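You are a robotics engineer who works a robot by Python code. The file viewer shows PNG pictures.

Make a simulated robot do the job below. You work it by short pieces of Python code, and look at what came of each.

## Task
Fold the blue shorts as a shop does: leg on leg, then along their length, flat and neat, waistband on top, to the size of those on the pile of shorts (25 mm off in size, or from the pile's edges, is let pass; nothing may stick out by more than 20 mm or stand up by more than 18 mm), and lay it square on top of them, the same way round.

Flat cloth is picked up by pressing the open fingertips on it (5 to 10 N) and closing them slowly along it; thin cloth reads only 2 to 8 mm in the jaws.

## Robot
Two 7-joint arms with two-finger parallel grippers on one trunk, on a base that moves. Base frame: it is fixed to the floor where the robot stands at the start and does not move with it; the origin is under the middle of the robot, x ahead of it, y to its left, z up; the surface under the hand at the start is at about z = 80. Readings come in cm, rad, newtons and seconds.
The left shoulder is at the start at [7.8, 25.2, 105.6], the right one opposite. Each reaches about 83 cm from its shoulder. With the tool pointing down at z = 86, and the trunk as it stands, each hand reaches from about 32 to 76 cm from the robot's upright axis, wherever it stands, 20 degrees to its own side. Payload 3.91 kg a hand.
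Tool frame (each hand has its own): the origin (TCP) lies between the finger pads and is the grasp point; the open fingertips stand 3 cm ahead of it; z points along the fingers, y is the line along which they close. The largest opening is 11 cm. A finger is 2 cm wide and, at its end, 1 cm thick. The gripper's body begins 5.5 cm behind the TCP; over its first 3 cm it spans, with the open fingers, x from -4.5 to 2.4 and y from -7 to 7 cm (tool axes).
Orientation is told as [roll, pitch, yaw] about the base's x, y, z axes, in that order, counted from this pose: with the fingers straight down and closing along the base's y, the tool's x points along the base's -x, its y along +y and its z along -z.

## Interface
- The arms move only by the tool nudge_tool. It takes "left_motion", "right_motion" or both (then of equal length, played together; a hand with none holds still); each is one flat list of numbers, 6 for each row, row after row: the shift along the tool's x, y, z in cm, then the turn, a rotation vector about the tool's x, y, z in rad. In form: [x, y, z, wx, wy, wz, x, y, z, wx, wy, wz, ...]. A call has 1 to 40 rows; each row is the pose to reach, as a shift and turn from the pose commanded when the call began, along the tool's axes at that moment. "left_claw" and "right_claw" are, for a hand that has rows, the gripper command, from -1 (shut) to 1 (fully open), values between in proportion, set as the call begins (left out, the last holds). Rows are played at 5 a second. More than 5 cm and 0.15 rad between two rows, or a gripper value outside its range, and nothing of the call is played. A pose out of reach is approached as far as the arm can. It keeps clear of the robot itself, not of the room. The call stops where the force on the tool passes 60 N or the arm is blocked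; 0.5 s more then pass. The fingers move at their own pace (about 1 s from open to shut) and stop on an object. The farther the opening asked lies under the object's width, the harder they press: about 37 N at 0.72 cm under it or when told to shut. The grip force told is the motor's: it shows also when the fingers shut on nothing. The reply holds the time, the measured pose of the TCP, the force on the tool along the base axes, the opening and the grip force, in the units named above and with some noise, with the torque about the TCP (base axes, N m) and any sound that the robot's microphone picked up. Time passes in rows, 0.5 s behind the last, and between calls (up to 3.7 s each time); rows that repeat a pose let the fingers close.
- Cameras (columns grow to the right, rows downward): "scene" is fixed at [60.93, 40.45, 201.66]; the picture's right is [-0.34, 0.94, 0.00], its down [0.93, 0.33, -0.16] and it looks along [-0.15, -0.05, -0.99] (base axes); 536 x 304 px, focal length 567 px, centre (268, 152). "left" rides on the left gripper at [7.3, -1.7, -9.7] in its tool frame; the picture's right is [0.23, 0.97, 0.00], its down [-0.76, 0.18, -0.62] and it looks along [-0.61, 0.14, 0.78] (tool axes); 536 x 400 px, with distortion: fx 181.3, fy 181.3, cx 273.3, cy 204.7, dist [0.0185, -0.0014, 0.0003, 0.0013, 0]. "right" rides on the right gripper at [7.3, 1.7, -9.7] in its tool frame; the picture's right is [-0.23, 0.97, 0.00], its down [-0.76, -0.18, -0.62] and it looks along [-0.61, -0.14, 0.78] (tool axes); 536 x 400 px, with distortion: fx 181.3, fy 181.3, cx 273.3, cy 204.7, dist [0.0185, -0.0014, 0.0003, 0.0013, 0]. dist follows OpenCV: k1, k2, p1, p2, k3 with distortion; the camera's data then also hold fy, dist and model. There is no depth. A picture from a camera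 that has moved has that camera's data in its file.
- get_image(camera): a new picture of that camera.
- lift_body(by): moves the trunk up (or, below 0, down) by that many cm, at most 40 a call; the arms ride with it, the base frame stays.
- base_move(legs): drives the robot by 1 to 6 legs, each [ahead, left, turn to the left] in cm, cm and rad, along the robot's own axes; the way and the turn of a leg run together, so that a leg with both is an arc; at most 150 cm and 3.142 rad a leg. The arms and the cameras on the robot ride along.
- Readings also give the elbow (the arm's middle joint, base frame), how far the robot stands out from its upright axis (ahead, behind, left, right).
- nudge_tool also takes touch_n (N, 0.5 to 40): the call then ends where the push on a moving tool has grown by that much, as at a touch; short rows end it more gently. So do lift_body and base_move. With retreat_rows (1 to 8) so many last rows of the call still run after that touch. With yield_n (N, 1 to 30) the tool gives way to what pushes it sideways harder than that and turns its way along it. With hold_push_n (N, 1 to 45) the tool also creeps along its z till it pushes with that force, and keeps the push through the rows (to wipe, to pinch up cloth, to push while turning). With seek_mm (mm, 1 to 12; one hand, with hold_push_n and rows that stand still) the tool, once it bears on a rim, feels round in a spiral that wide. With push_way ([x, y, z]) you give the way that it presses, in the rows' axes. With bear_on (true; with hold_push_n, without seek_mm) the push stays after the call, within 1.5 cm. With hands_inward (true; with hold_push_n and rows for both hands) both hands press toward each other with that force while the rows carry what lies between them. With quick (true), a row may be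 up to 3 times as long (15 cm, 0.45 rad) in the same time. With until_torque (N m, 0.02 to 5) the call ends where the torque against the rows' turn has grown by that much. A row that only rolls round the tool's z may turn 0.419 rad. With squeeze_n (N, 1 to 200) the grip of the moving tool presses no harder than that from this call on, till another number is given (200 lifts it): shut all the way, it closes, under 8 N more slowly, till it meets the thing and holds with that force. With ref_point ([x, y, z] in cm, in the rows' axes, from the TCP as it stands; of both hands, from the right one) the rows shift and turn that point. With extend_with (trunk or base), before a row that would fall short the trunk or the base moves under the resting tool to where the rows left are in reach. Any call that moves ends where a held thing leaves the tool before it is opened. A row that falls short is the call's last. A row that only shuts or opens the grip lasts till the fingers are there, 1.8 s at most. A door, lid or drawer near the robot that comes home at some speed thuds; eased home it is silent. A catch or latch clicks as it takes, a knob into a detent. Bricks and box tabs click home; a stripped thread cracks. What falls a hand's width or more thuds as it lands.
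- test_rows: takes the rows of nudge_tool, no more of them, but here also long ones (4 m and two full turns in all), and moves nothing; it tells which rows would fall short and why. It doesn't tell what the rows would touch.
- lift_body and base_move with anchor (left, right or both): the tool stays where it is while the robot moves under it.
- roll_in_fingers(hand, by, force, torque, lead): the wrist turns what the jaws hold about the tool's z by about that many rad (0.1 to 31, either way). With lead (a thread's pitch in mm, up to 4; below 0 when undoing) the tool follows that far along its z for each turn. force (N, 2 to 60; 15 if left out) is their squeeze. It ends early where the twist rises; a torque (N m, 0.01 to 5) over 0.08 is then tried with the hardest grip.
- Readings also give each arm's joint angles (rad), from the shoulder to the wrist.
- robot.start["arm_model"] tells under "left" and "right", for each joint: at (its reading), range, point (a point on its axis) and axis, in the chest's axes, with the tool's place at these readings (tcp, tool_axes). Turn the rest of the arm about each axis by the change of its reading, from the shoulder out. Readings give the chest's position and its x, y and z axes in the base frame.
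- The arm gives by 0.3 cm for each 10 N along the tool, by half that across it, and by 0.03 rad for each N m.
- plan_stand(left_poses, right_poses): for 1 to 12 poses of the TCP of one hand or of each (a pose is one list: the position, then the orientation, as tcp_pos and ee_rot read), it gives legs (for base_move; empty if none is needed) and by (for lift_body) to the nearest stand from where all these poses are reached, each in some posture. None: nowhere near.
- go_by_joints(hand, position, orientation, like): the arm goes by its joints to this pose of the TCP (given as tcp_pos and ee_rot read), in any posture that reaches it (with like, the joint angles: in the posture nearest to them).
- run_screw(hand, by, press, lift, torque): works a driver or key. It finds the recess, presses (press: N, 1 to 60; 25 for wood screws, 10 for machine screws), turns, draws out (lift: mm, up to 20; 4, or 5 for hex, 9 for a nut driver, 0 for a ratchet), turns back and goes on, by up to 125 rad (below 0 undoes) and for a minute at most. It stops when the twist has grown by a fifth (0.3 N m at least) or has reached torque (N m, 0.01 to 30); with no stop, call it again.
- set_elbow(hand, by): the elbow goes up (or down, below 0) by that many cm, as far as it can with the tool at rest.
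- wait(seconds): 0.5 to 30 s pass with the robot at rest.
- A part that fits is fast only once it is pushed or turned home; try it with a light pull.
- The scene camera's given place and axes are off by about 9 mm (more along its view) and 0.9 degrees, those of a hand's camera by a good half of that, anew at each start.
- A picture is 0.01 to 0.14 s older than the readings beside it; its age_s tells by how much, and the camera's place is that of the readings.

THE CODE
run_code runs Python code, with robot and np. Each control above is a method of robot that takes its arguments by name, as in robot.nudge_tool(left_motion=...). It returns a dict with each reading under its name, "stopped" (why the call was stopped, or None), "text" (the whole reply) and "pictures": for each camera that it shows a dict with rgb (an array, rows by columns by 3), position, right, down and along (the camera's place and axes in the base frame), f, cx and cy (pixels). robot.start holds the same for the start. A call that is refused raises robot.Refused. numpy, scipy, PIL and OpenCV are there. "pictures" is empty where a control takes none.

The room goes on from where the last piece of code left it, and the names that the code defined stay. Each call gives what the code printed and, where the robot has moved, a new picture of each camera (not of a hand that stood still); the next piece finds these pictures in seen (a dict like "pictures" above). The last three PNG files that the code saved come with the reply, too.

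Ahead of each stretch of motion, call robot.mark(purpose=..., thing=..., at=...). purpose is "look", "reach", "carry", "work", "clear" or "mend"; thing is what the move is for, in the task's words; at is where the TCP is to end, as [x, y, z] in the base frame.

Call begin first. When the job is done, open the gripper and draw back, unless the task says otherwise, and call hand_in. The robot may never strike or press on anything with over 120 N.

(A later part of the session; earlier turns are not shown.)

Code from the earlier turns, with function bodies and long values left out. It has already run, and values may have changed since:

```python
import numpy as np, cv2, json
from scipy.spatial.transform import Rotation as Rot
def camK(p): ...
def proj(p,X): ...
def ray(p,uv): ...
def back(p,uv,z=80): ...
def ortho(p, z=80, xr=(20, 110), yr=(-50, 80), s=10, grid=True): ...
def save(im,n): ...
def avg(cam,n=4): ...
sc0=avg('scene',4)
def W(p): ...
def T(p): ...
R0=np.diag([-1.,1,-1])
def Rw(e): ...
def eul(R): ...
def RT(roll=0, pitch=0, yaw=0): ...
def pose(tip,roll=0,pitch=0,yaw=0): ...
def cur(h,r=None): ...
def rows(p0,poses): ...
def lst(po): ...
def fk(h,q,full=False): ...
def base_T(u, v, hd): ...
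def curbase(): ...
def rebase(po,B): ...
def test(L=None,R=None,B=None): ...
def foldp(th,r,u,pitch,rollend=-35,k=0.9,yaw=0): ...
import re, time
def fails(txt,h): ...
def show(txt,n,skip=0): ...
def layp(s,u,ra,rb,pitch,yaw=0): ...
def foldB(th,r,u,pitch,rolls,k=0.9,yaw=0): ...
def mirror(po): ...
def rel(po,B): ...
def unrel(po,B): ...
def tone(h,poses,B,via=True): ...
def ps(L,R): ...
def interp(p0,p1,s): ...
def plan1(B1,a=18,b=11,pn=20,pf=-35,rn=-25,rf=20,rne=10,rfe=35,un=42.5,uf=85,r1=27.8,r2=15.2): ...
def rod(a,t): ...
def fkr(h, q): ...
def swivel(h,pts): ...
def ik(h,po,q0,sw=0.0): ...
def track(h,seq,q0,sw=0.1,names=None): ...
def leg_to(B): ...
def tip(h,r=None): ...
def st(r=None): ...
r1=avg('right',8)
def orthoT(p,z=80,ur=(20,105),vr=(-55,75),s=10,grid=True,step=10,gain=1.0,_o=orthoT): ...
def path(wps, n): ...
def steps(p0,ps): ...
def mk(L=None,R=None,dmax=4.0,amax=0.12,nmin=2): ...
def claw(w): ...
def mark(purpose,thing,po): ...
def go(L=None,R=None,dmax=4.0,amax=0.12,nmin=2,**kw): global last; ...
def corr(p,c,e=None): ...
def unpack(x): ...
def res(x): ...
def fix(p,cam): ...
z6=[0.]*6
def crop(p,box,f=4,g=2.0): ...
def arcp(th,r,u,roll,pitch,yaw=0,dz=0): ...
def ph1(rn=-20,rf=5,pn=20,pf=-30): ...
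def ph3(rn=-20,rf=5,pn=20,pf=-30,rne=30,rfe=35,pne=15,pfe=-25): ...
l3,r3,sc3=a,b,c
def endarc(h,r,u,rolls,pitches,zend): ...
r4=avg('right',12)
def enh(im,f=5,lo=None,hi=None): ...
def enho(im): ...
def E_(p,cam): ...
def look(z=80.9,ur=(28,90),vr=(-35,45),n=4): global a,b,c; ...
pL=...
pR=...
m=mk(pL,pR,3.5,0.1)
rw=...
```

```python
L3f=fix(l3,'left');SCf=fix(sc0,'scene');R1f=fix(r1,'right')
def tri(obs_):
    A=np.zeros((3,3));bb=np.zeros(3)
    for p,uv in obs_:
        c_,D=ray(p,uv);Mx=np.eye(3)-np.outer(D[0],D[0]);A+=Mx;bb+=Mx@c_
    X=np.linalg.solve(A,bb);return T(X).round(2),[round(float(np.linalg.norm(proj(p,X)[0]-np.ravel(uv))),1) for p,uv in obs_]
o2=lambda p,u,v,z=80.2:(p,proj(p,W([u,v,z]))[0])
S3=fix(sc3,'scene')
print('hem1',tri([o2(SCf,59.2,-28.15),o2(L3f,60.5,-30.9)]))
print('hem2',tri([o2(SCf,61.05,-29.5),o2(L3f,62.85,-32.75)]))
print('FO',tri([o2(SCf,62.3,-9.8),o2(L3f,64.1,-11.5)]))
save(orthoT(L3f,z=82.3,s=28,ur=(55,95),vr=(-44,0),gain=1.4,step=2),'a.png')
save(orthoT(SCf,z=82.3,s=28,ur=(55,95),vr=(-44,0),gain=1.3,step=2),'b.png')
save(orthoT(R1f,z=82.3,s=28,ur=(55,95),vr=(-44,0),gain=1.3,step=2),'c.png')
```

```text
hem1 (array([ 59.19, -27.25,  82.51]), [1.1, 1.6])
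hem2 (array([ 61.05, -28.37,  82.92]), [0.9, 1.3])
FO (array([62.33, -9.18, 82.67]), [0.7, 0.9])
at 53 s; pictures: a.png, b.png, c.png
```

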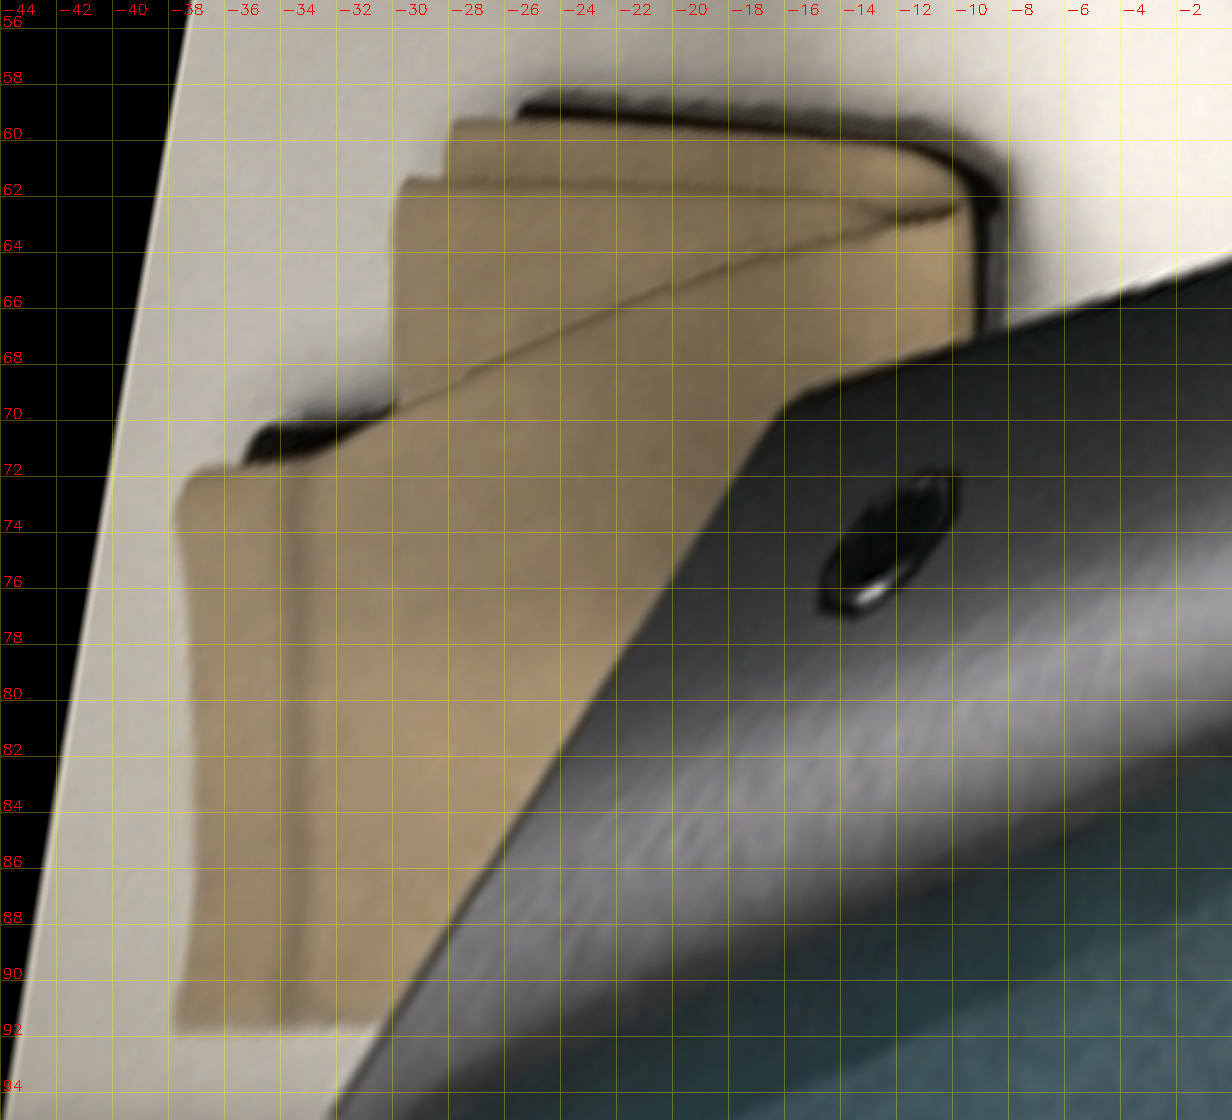

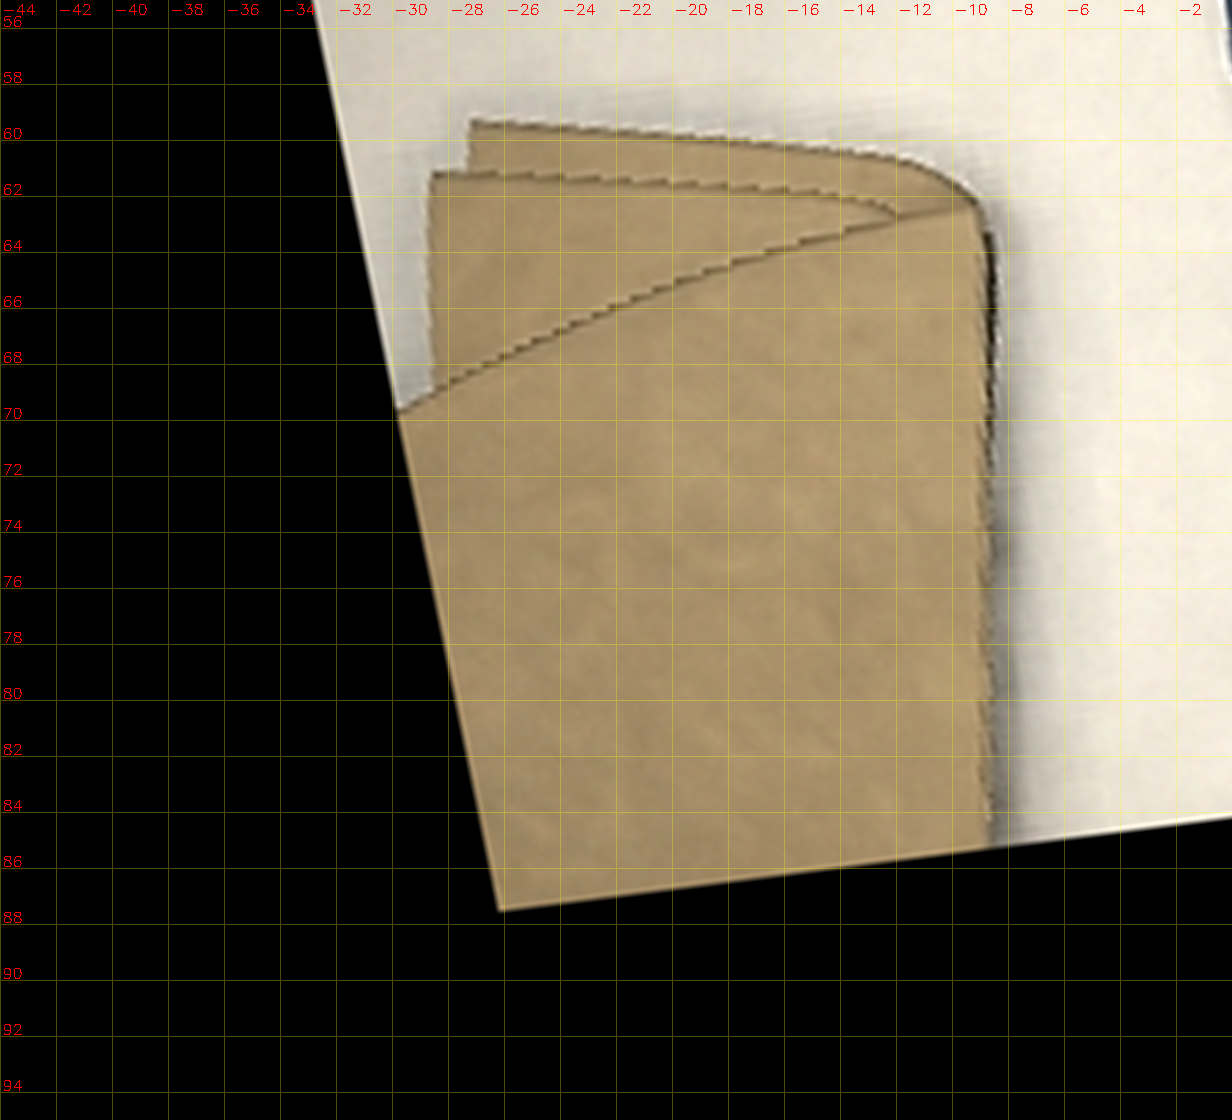

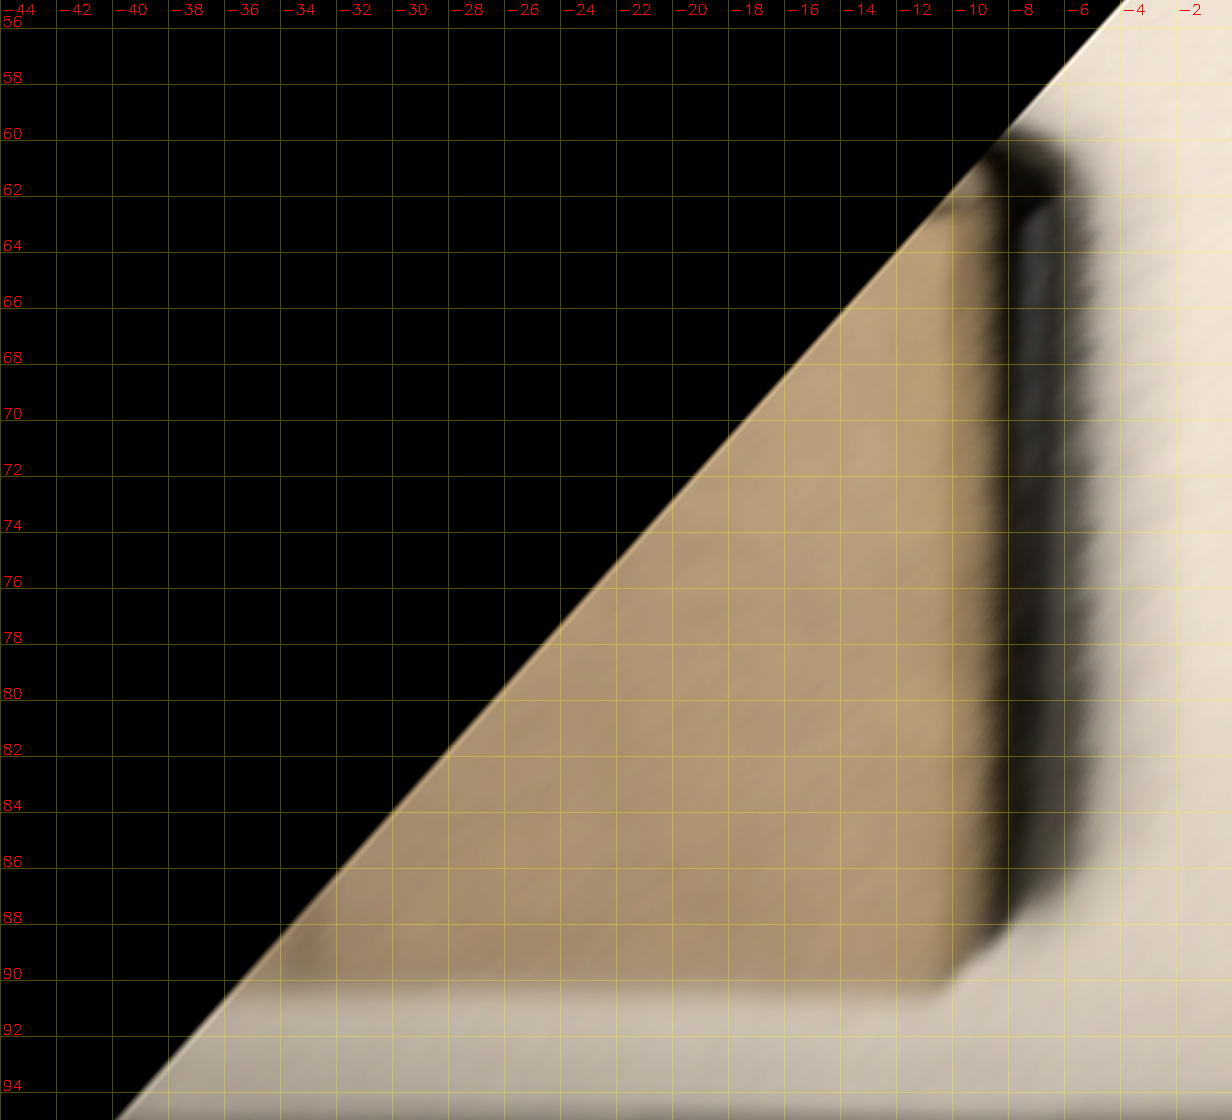

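```python
def layseq(y0,rl=(-50,-40),rr=(-35,-30),pl=-12,pr=0):
    vz=[(-38.5,105.5),(-31,99),(-23.5,93.5),(-12.5,84.6)]
    L=[pose([86.3,v,z],rl[0]+(rl[1]-rl[0])*i/3,pl,y0) for i,(v,z) in enumerate(vz)]
    R=[pose([66.8,v,z],rr[0]+(rr[1]-rr[0])*i/3,pr,y0) for i,(v,z) in enumerate(vz)]
    return L,R
def pre(y):
    L=[pose([60.5,26,85],0,0,0),pose([61,24.2,85],0,0,y/2),pose([61.1,24.2,85],0,0,y),pose([61.1,24.2,80.3],0,0,y),pose([61.1,24.2,108],0,0,y)]
    R=[pose([52,2,85],0,8,0),pose([57,3,85],0,4,y/2),pose([62.1,5,85],0,0,y),pose([62.1,5,80.3],0,0,y),pose([62.1,5,108],0,0,y)]
    return L,R
for y in (93,-87):
    L,R=pre(y);print(y,test(L,R))
t0=time.time()
y=-87
for B in [(21,5,-28),(21,8,-30),(21,2,-25),(22,0,-20),(22,5,-35),(22,10,-35),(18,3,-28),(22,-3,-20)]:
    L,R=pre(y);L2,R2=layseq(y-93);Bq=base_T(*B)
    print(B,show(test(L+[rebase(p,Bq) for p in L2],R+[rebase(p,Bq) for p in R2]),9),round(time.time()-t0))
```

```text
93 every row is in reach
-87 every row is in reach
(21, 5, -28) l:.........                              r:.........                               0
(21, 8, -30) l:.....x... the arm is stretched         r:.........                               1
(21, 2, -25) l:.........                              r:........x the arm would meet the robot  1
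(22, 0, -20) l:.........                              r:.........                               1
(22, 5, -35) l:.........                              r:........x the arm would meet the robot  2
(22, 10, -35) l:.........                              r:.........                               2
(18, 3, -28) l:.........                              r:........x the arm would meet the robot  3
(22, -3, -20) l:.........                              r:........x the arm would meet the robot  3
at 53 s; pictures: scene
```

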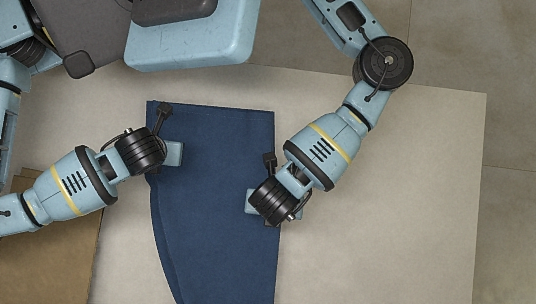

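```python
for y0 in (0,-180):
    L2,R2=layseq(y0);print(y0,ps(L2,R2),ps(L2[:1],R2[:1]),ps(L2[-1:],R2[-1:]))
# probe: poses that only one stand reaches (both arms nearly stretched)
def probe(B):
    Bq=base_T(*B)
    mkp=lambda x,y:unrel((np.array([x,y,102.6]),Rot.from_euler('y',-np.pi/2).as_matrix()@R0),Bq)
    return ps([mkp(86,30),mkp(40,8)],[mkp(86,-30),mkp(40,-8)])
for B in [(21,5,-28),(22,0,-15),(18,3,-28),(25,5,-28),(22,10,-43),(22,-8,-13),(18,-12,32),(25,0,32)]:
    print(B,probe(B))
y=93
for B in [(21,5,-28),(22,0,-20),(22,10,-35),(19,5,-28),(20,3,-24)]:
    L,R=pre(y);L2,R2=layseq(y-93);Bq=base_T(*B)
    print(B,show(test(L+[rebase(p,Bq) for p in L2],R+[rebase(p,Bq) for p in R2]),9))
```

```text
0 None (np.float64(28.2), np.float64(-8.7), -28, 10.0) (np.float64(28.2), np.float64(-8.7), 2, 10.0)
-180 None (np.float64(24.2), np.float64(-2.3), -28, 10.0) (np.float64(28.2), np.float64(-8.7), 2, 10.0)
code11:7: UserWarning: Gimbal lock detected. Setting third angle to zero since it is not possible to uniquely determine all angles.
  r=robot.plan_stand(left_poses=[lst(p) for p in L],right_poses=[lst(p) for p in R])
(21, 5, -28) None
(22, 0, -15) None
(18, 3, -28) None
(25, 5, -28) None
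(22, 10, -43) None
(22, -8, -13) None
(18, -12, 32) None
(25, 0, 32) None
(21, 5, -28) l:.........                              r:.........                              
(22, 0, -20) l:.........                              r:.........                              
(22, 10, -35) l:.........                              r:.........                              
(19, 5, -28) l:.....x... the arm is stretched         r:........x the arm would meet the robot 
(20, 3, -24) l:.....x... the arm would meet the robot r:.........
at 53 s; pictures: scene
```

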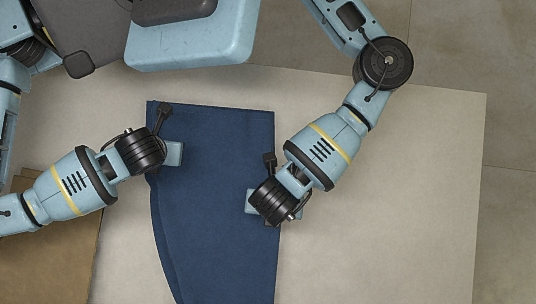

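```python
hL=pose([61.1,24.2,84],0,0,93);hR=pose([62.1,5,84],0,0,93)
mark('reach','blue shorts: cross fold line',hL)
go(L=[pose([60.4,26.8,81.5],0,0,0),pose([60.5,26.5,84],0,0,8)],R=[pose([51.5,1.8,81.5],0,10,0),pose([52.3,2,84],0,9,8)],dmax=1.6,amax=0.1)
sc5=avg('scene',4)
go(L=[hL],R=[hR],dmax=3,amax=0.14,left_claw=claw(9),right_claw=claw(9))
a=avg('left',6);b=avg('right',6);c=avg('scene',4)
save(np.hstack([orthoT(E_(p,'scene'),z=80.6,s=18,ur=(36,86),vr=(-10,34),step=5) for p in (sc5,c)]),'a.png')
save(orthoT(E_(a,'left'),z=80.6,s=24,ur=(36,94),vr=(4,34),step=2),'b.png')
save(orthoT(E_(b,'right'),z=80.6,s=24,ur=(36,94),vr=(-14,24),step=2),'c.png')
```

```text
t 53.7 stopped None base [17.8 -6.2] 31.8 chest [23.23, 2.06, 106.65]
  left tip [60.42 26.59 83.69] z-axis [ 0.  0. -1.] F [ 0.1 -0.1 -0.4] gap 0.35 grip 0.1 elbow [ 35.  43. 105.] q [2.112, 0.337, -1.527, 1.567, 1.541, -1.602, 0.819]
  right tip [52.27  1.99 83.99] z-axis [-0.15 -0.   -0.99] F [-0.1  0.  -0.1] gap 0.39 grip 0.0 elbow [ 71. -25. 106.] q [2.161, 0.679, -1.585, 2.321, -1.431, 1.471, -1.096]
t 57.0 stopped None base [17.8 -6.2] 31.8 chest [23.2, 2.03, 106.79]
  left tip [61.14 24.16 83.94] z-axis [-0. -0. -1.] F [0.  0.1 0. ] gap 9.01 grip 0.0 elbow [ 36.  42. 105.] q [2.117, 0.276, -1.534, 1.541, 1.552, -1.6, 2.328]
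  right tip [62.19  4.98 83.9 ] z-axis [-0. -0. -1.] F [ 0.   0.  -0.1] gap 8.97 grip 0.1 elbow [ 71. -25. 106.] q [2.161, 0.677, -1.59, 2.086, -1.557, 1.557, -2.798]
at 57 s; pictures: scene, right, left, a.png, b.png, c.png
```

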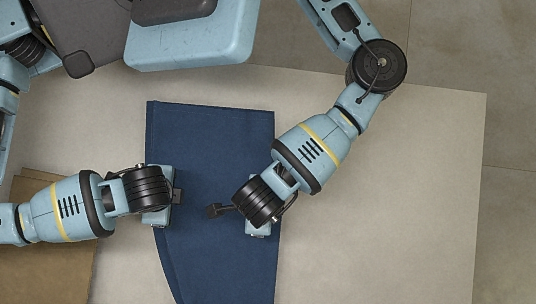

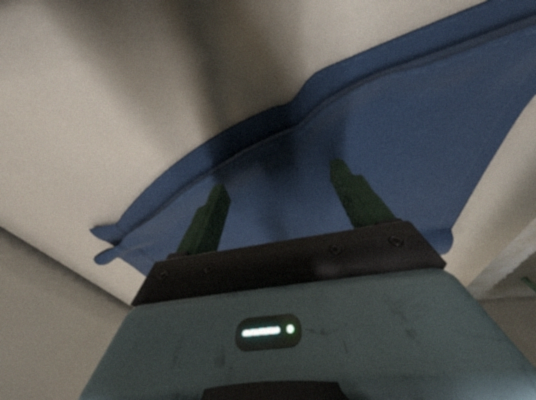

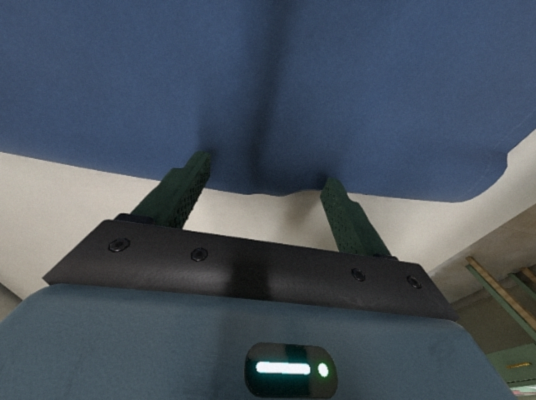

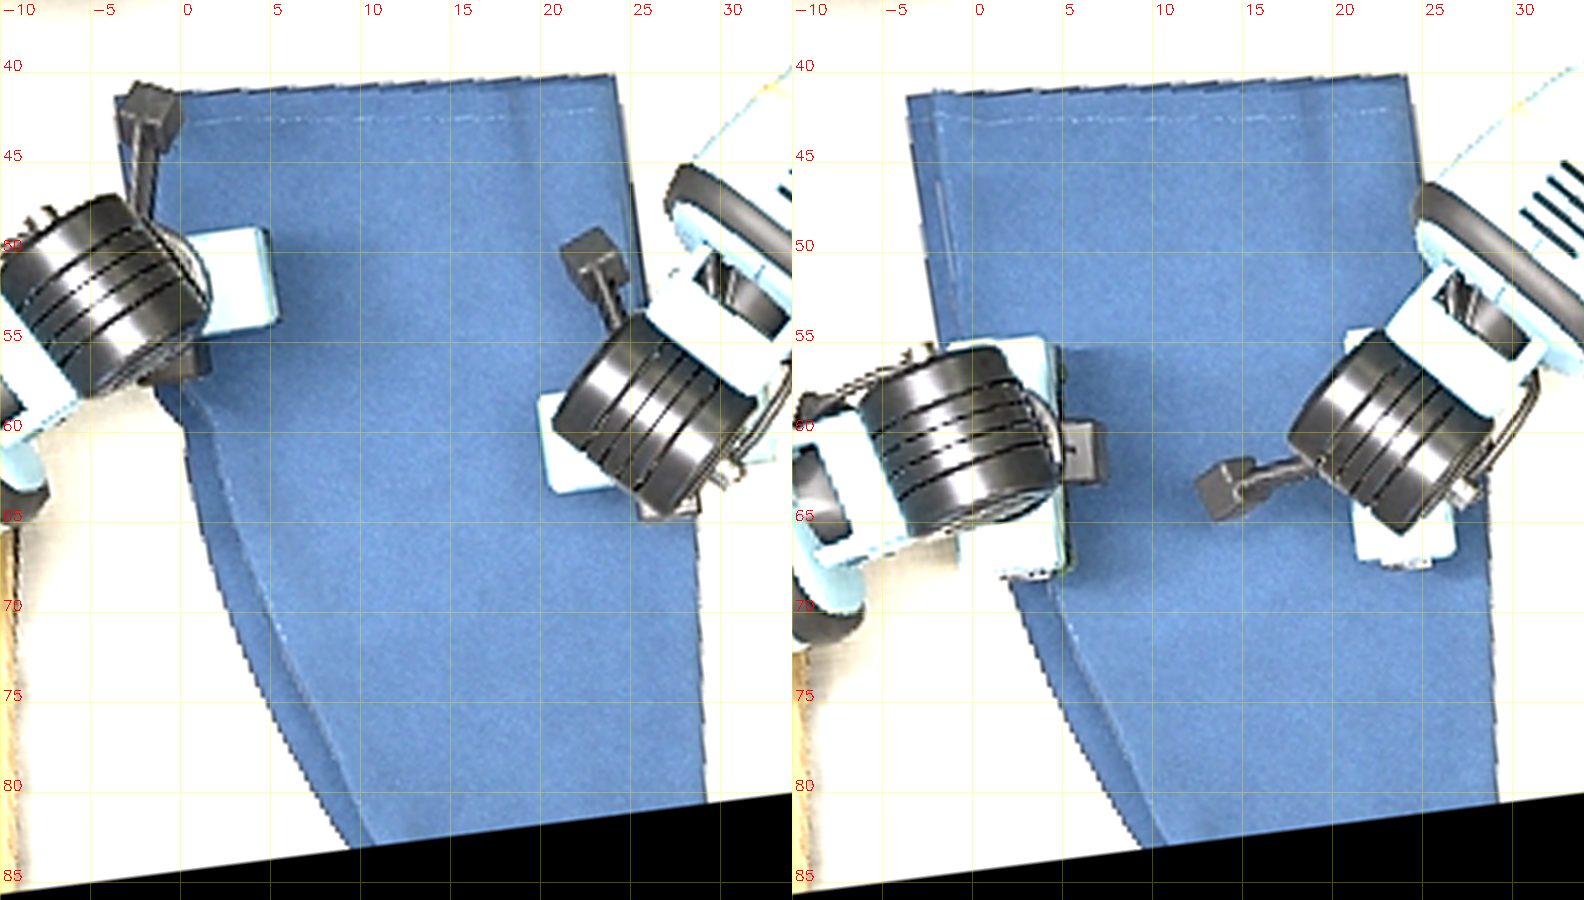

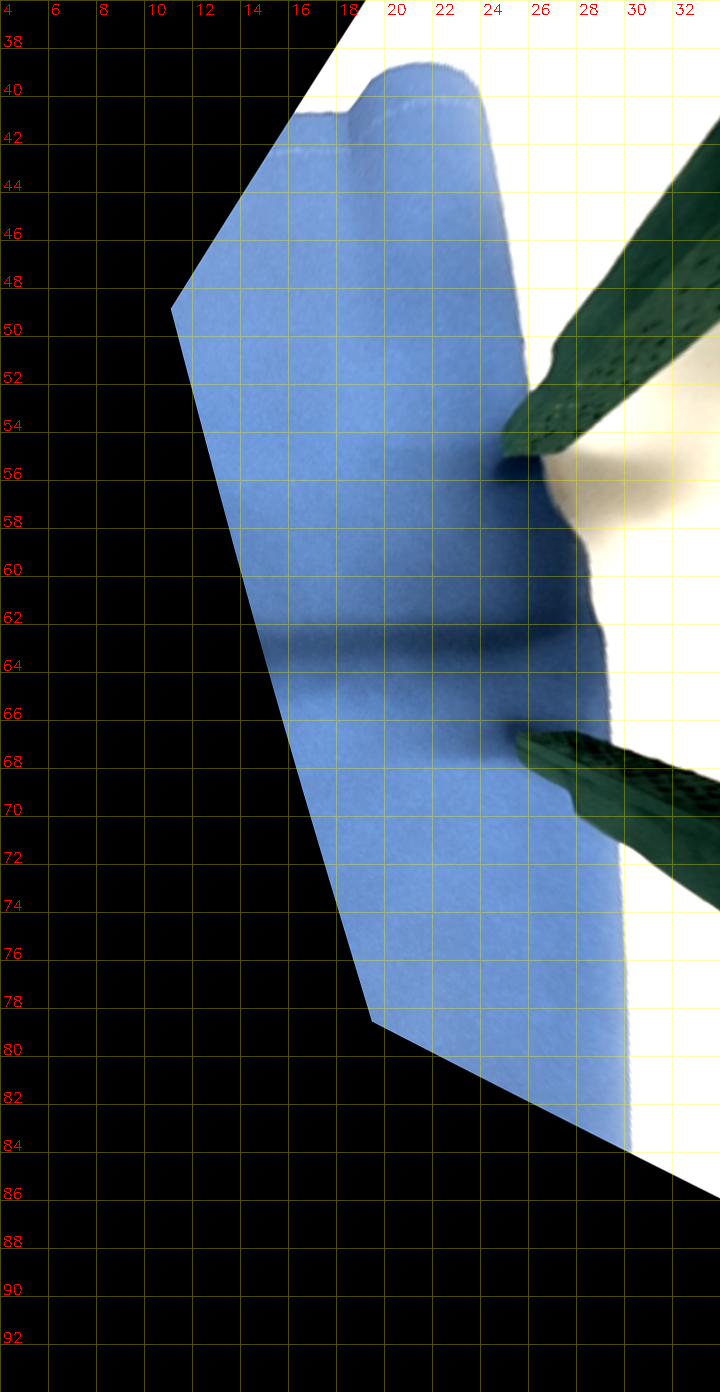

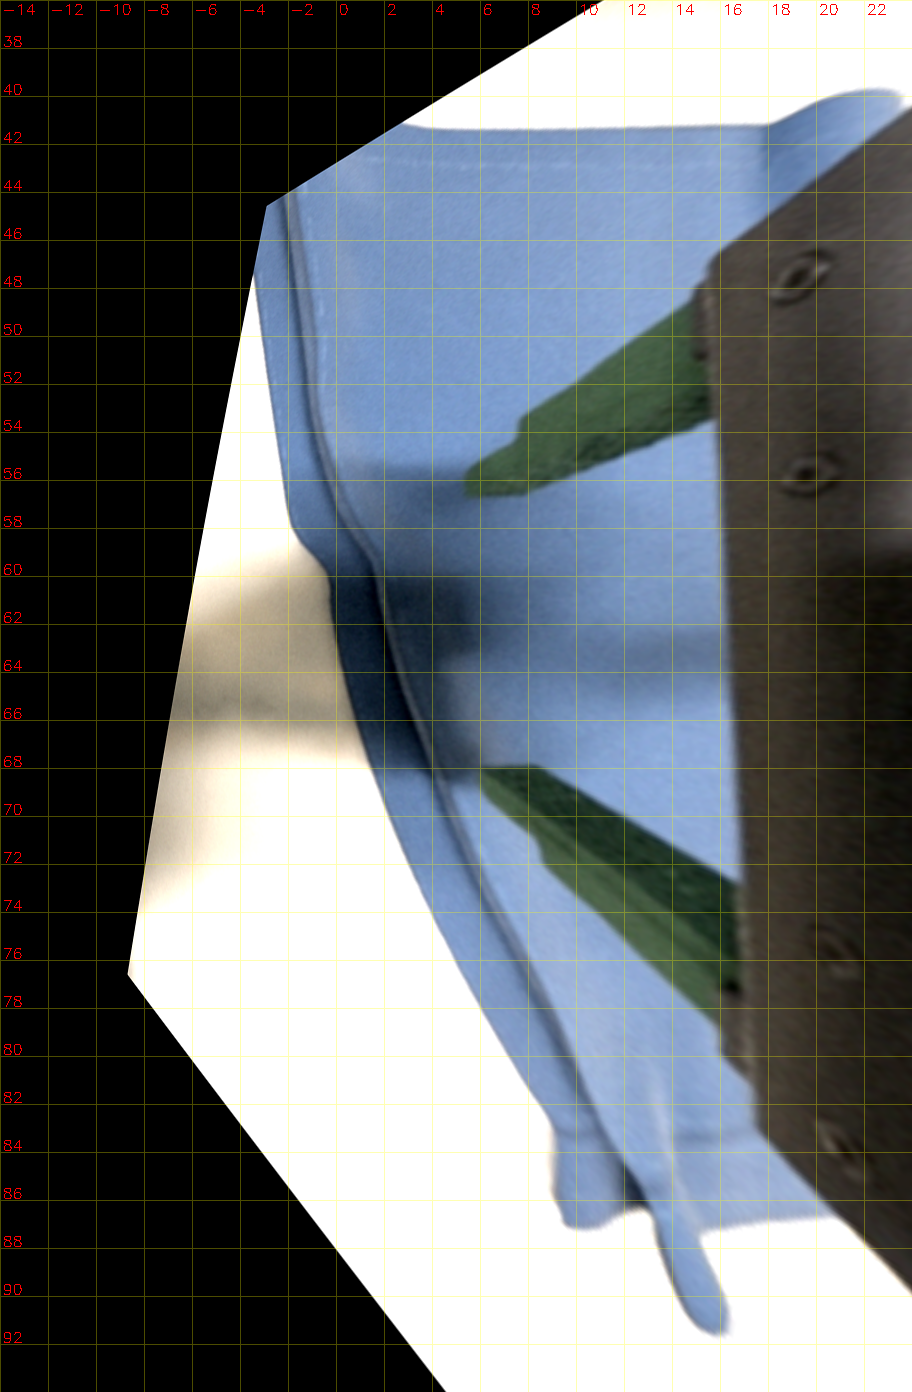

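```python
r6=avg('right',16)
save(cv2.resize(enho(r6['rgb'])[190:300,70:200],None,fx=10,fy=10,interpolation=cv2.INTER_CUBIC),'a.png')
save(cv2.resize(enho(r4['rgb'])[110:210,250:400],None,fx=9,fy=9,interpolation=cv2.INTER_CUBIC),'b.png')
print(T(fix(r6,'right')['position']))
```

```text
[60.9258144  -3.18416456 97.35164568]
at 57 s; pictures: a.png, b.png
```

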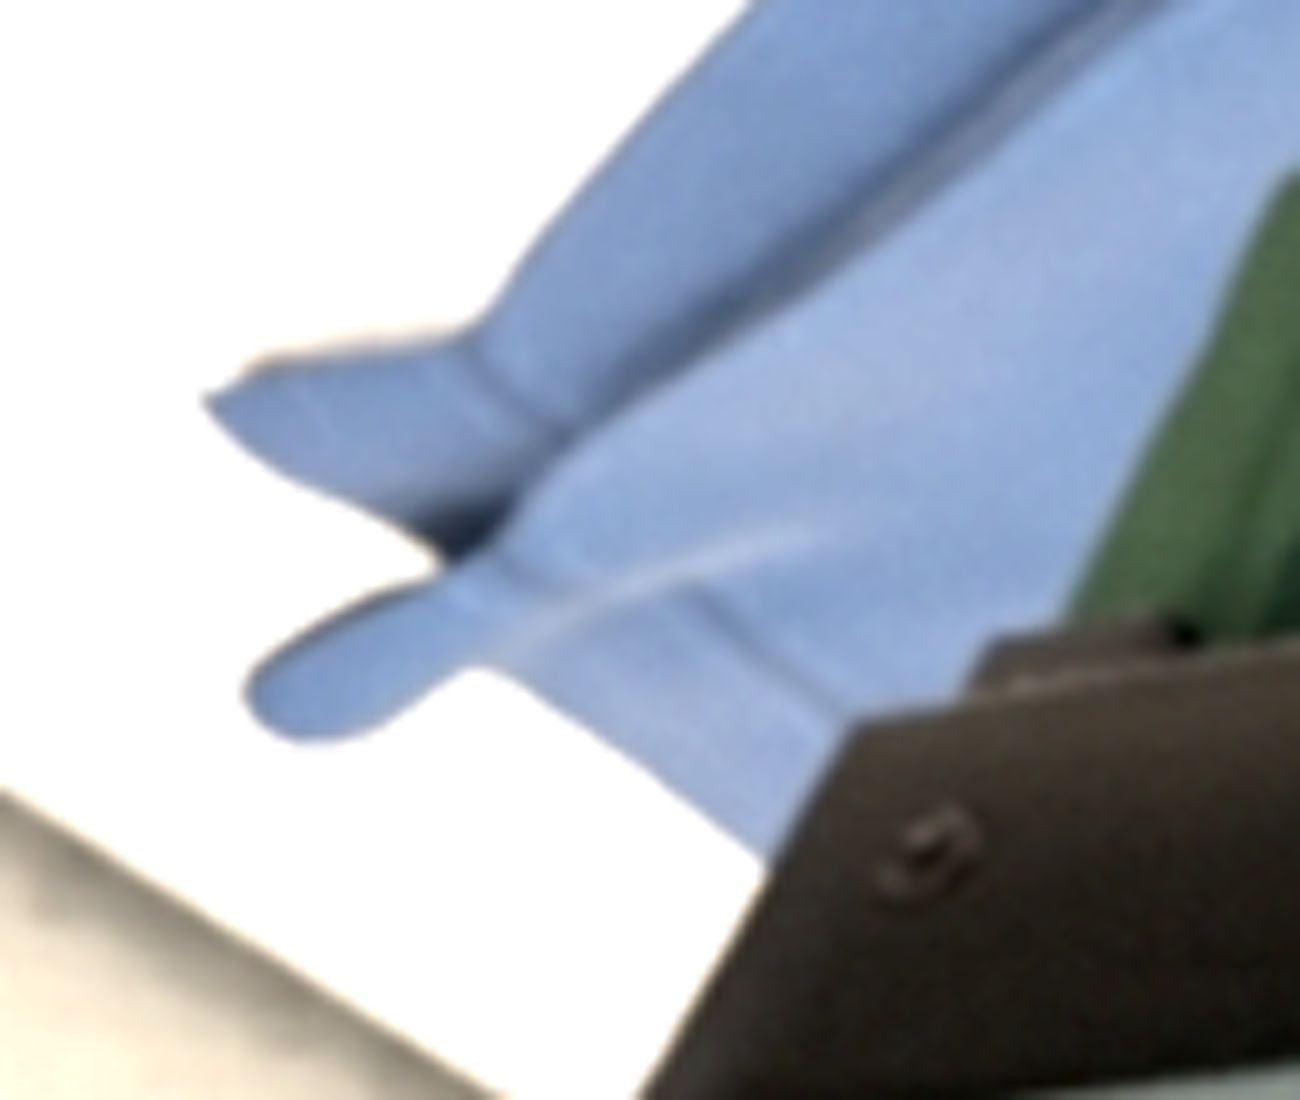

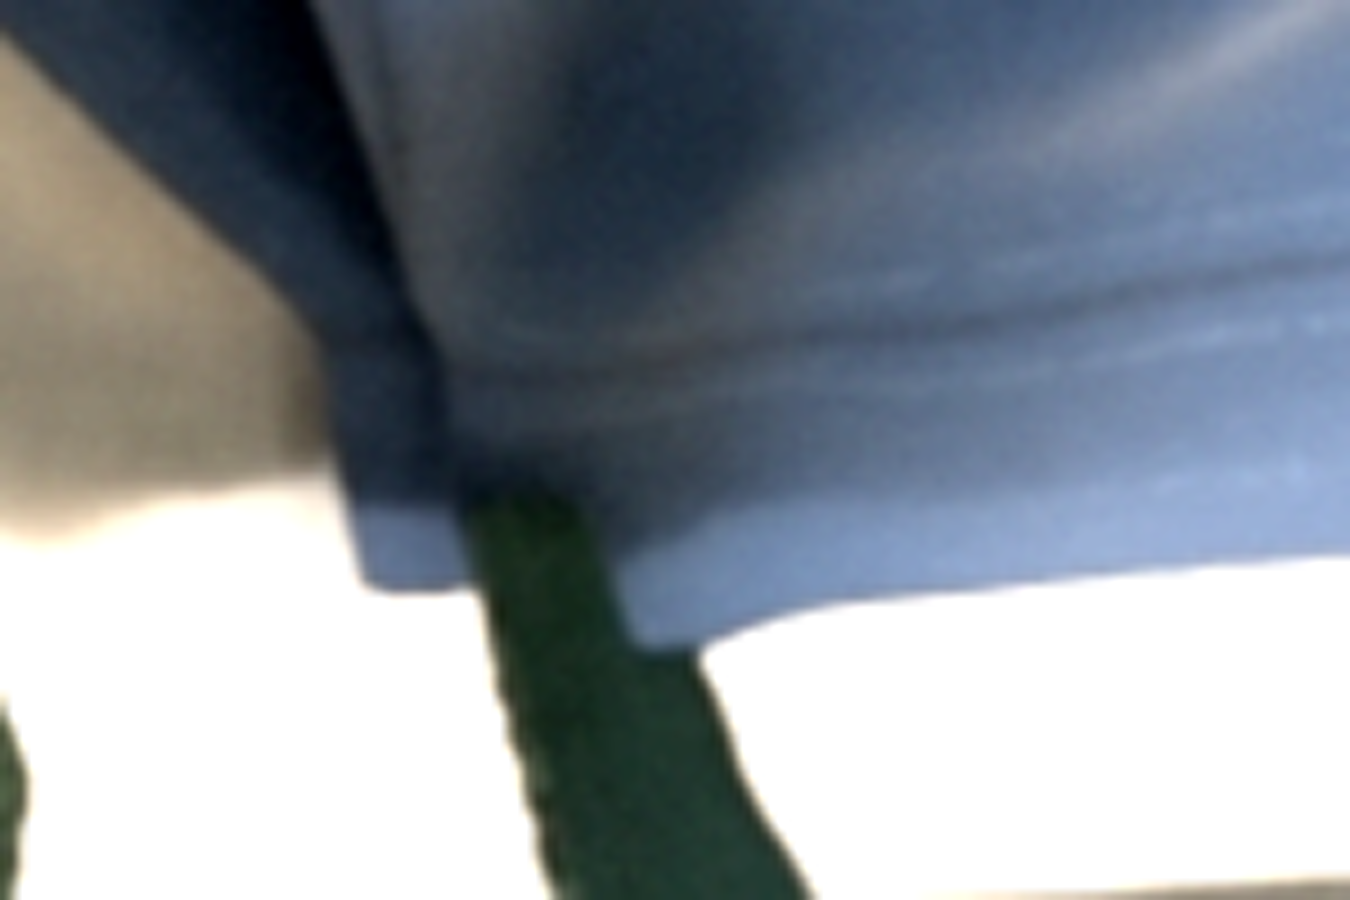

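```python
gL=pose([60.5,24.0,80.6],0,0,93);gR=pose([61.45,5.2,80.5],0,0,93)
mark('reach','blue shorts: cross fold line',gL)
go(L=[gL],R=[gR],dmax=1.4,nmin=3)
last=robot.nudge_tool(left_motion=[0,0,0.2,0,0,0]*4,right_motion=[0,0,0.2,0,0,0]*4,hold_push_n=8);st()
```

```text
t 58.2 stopped None base [17.8 -6.2] 31.8 chest [23.2, 2.03, 106.79]
  left tip [60.42 24.07 80.64] z-axis [-0.  0. -1.] F [ 0.2 -0.6  0.6] gap 9.01 grip 0.2 elbow [ 36.  42. 103.] q [2.063, 0.288, -1.562, 1.569, 1.497, -1.562, 2.353]
  right tip [61.41  5.21 80.51] z-axis [ 0. -0. -1.] F [-0.  -0.2  0.2] gap 8.97 grip 0.1 elbow [ 71. -24. 104.] q [2.1, 0.658, -1.628, 2.093, -1.639, 1.517, -2.779]
t 59.2 stopped None base [17.8 -6.2] 31.8 chest [23.1, 1.98, 106.77]
  left tip [60.47 24.05 80.29] z-axis [ 0.  0. -1.] F [-1.1  0.4  8.1] gap 9.05 grip 0.0 elbow [ 36.  42. 103.] q [2.054, 0.288, -1.564, 1.571, 1.487, -1.555, 2.356]
  right tip [61.37  5.2  80.18] z-axis [ 0.  0. -1.] F [ 0.5 -0.4  7. ] gap 8.97 grip 0.0 elbow [ 71. -24. 104.] q [2.093, 0.658, -1.634, 2.093, -1.651, 1.511, -2.777]
at 59 s; pictures: scene, right, left
```

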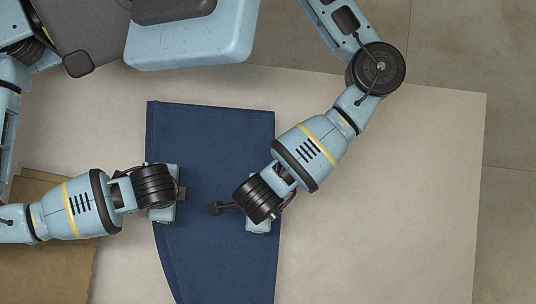

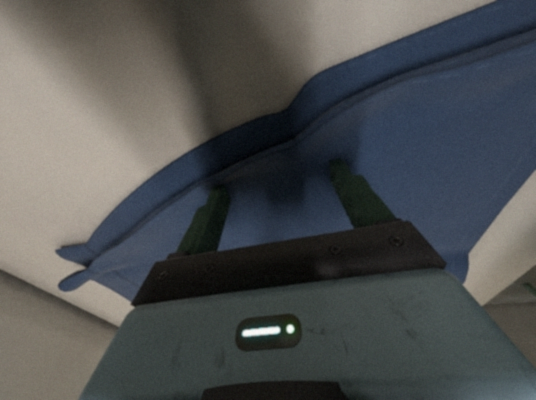

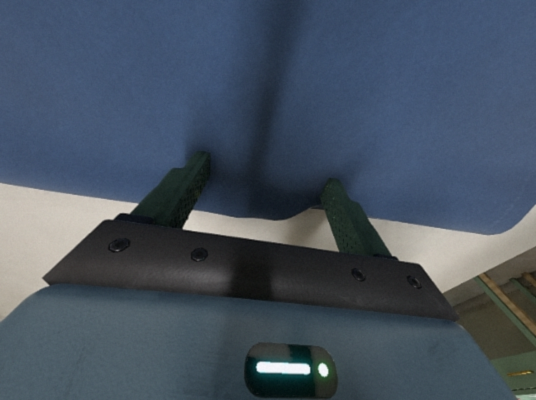

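```python
mark('work','blue shorts: pinch the cross fold',pose([60.5,24,80.3],0,0,93))
last=robot.nudge_tool(left_motion=z6*6,right_motion=z6*6,left_claw=-1,right_claw=-1,hold_push_n=8,squeeze_n=7.5);st()
look(z=80.6)
```

```text
t 65.9 stopped None base [17.8 -6.2] 31.8 chest [23.12, 1.98, 106.77]
  left tip [60.53 23.97 80.37] z-axis [ 0.01  0.   -1.  ] F [ 1.4 -0.3  7.7] gap 1.56 grip 5.1 elbow [ 36.  42. 103.] q [2.051, 0.288, -1.557, 1.573, 1.48, -1.559, 2.356]
  right tip [61.49  5.28 80.2 ] z-axis [ 0.01  0.   -1.  ] F [ 0.9 -0.7  8.6] gap 1.56 grip 4.5 elbow [ 71. -24. 104.] q [2.087, 0.66, -1.627, 2.093, -1.656, 1.515, -2.772]
at 67 s; pictures: scene, right, left, a.png, b.png, c.png
```

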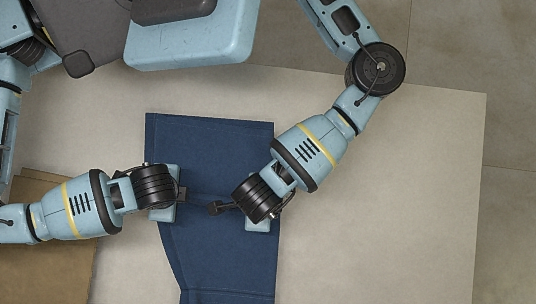

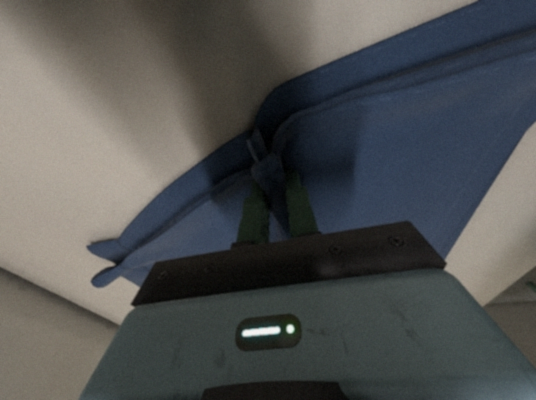

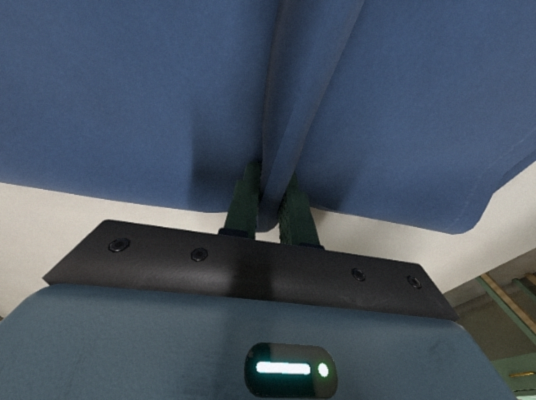

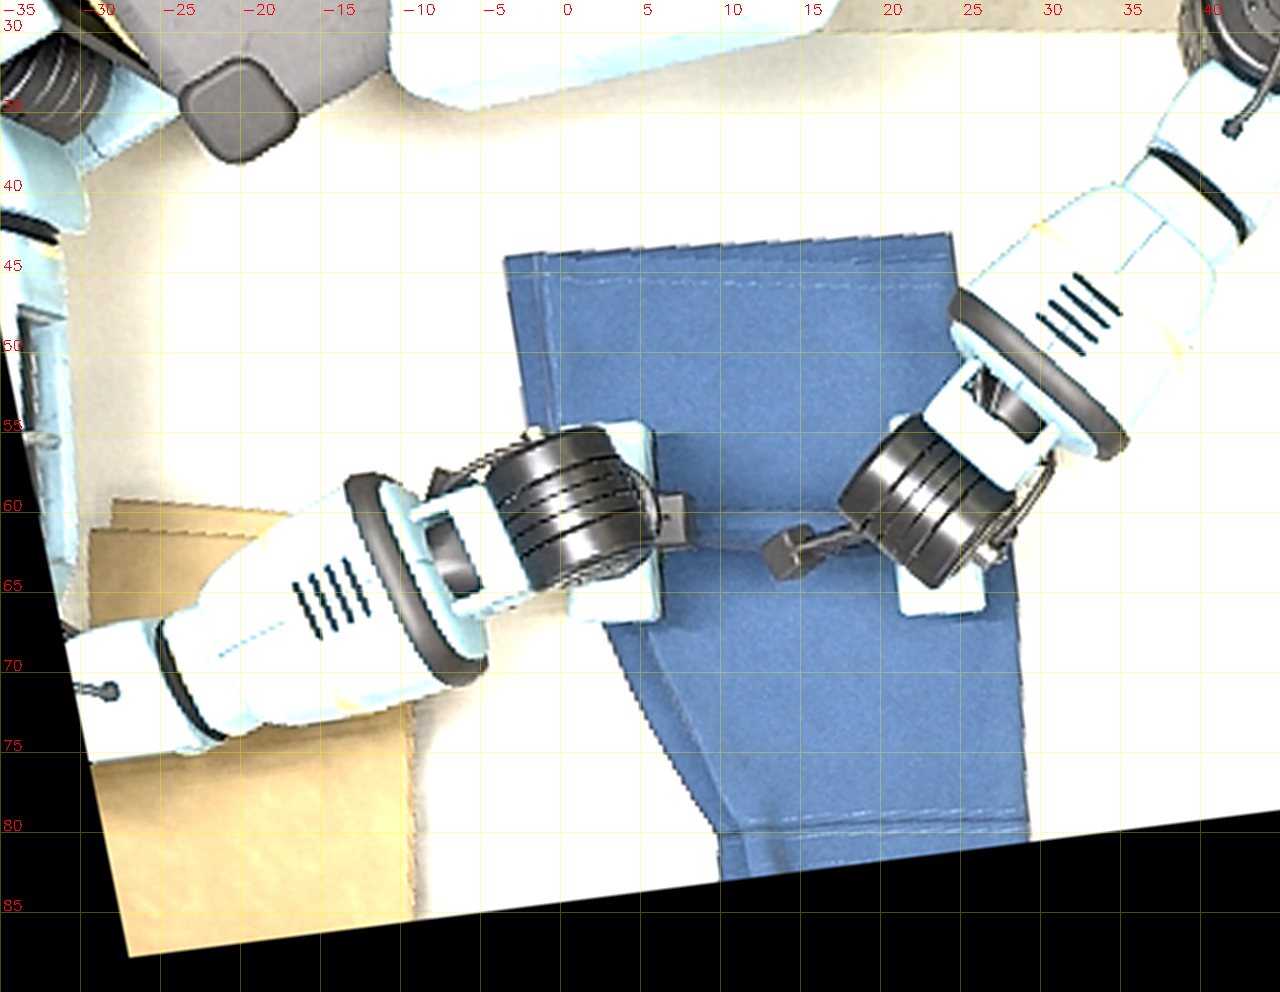

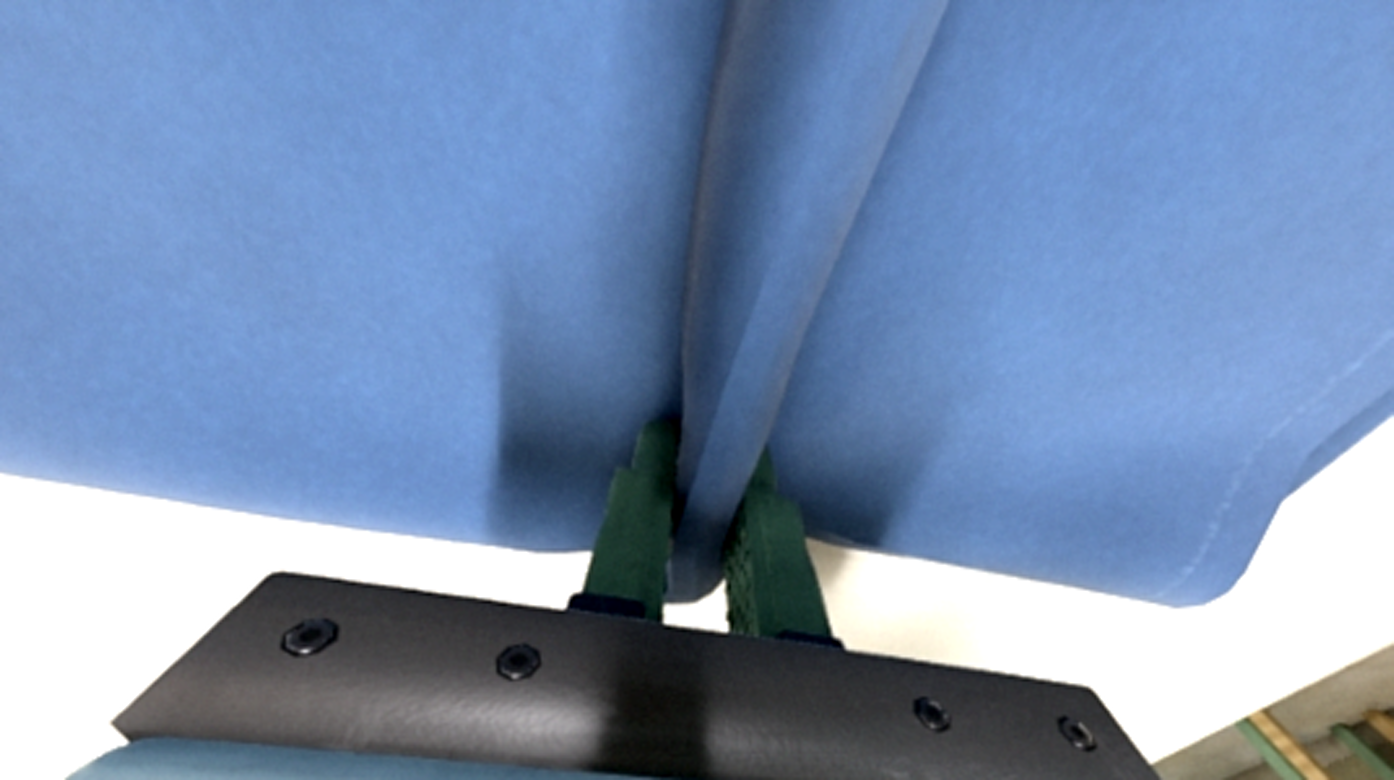

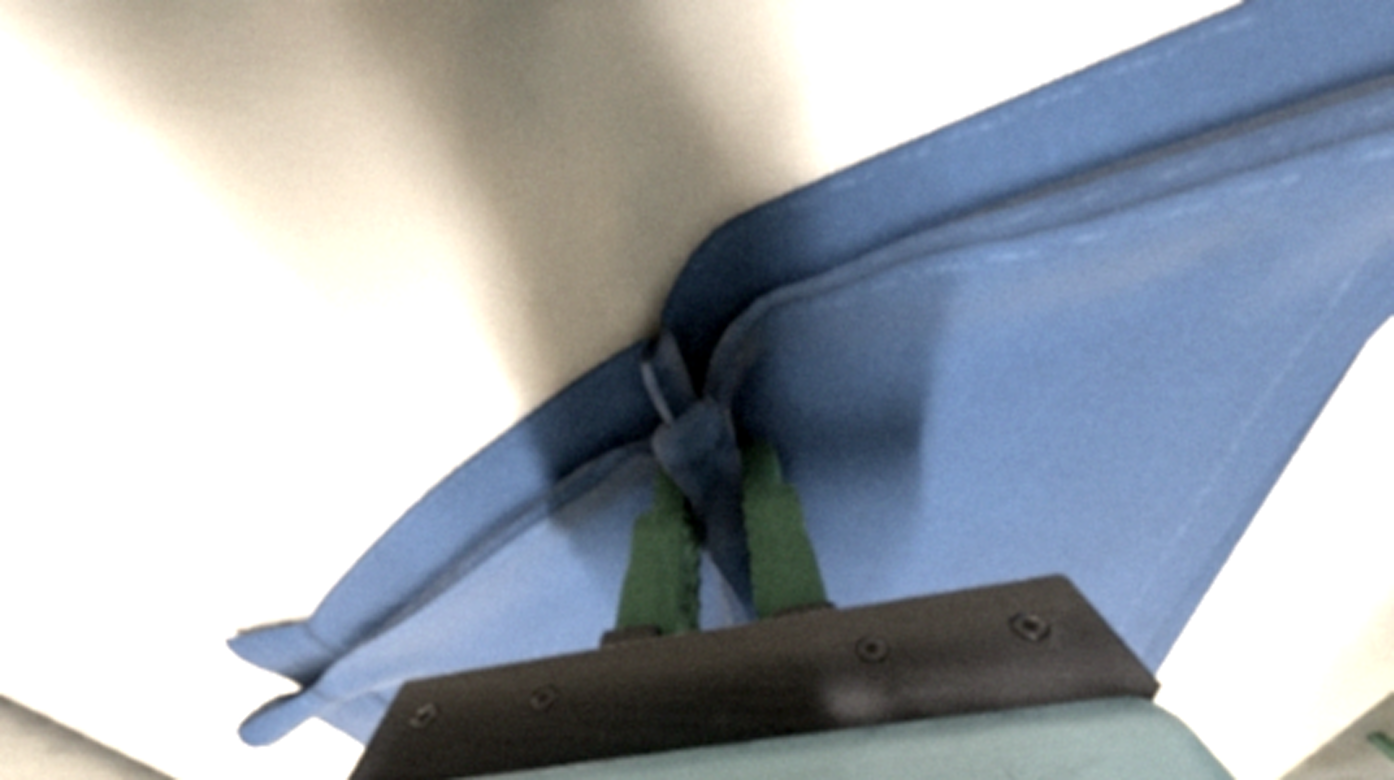

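```python
uL=pose([60.5,23.8,89.5],0,0,93);uR=pose([61.45,5.3,89.4],0,0,93)
mark('work','blue shorts: fold along their length',uL)
m=mk([uL],[uR],dmax=2.0)
m={k:z6*3+v for k,v in m.items()}
last=robot.nudge_tool(**m,left_claw=-1,right_claw=-1,squeeze_n=200);st()
look(z=80.6)
```

```text
t 69.9 stopped None base [17.8 -6.2] 31.8 chest [23.19, 2.04, 106.94]
  left tip [60.52 23.88 89.01] z-axis [-0.  0. -1.] F [ 0.3 -1.  -1.4] gap 0.97 grip 31.0 elbow [ 36.  42. 107.] q [2.175, 0.276, -1.466, 1.557, 1.604, -1.693, 2.358]
  right tip [61.42  5.23 88.98] z-axis [-0. -0. -1.] F [-0.2  0.6 -1. ] gap 0.82 grip 30.3 elbow [ 71. -24. 108.] q [2.217, 0.654, -1.497, 2.08, -1.452, 1.648, -2.78]
at 70 s; pictures: scene, right, left, a.png, b.png, c.png
```

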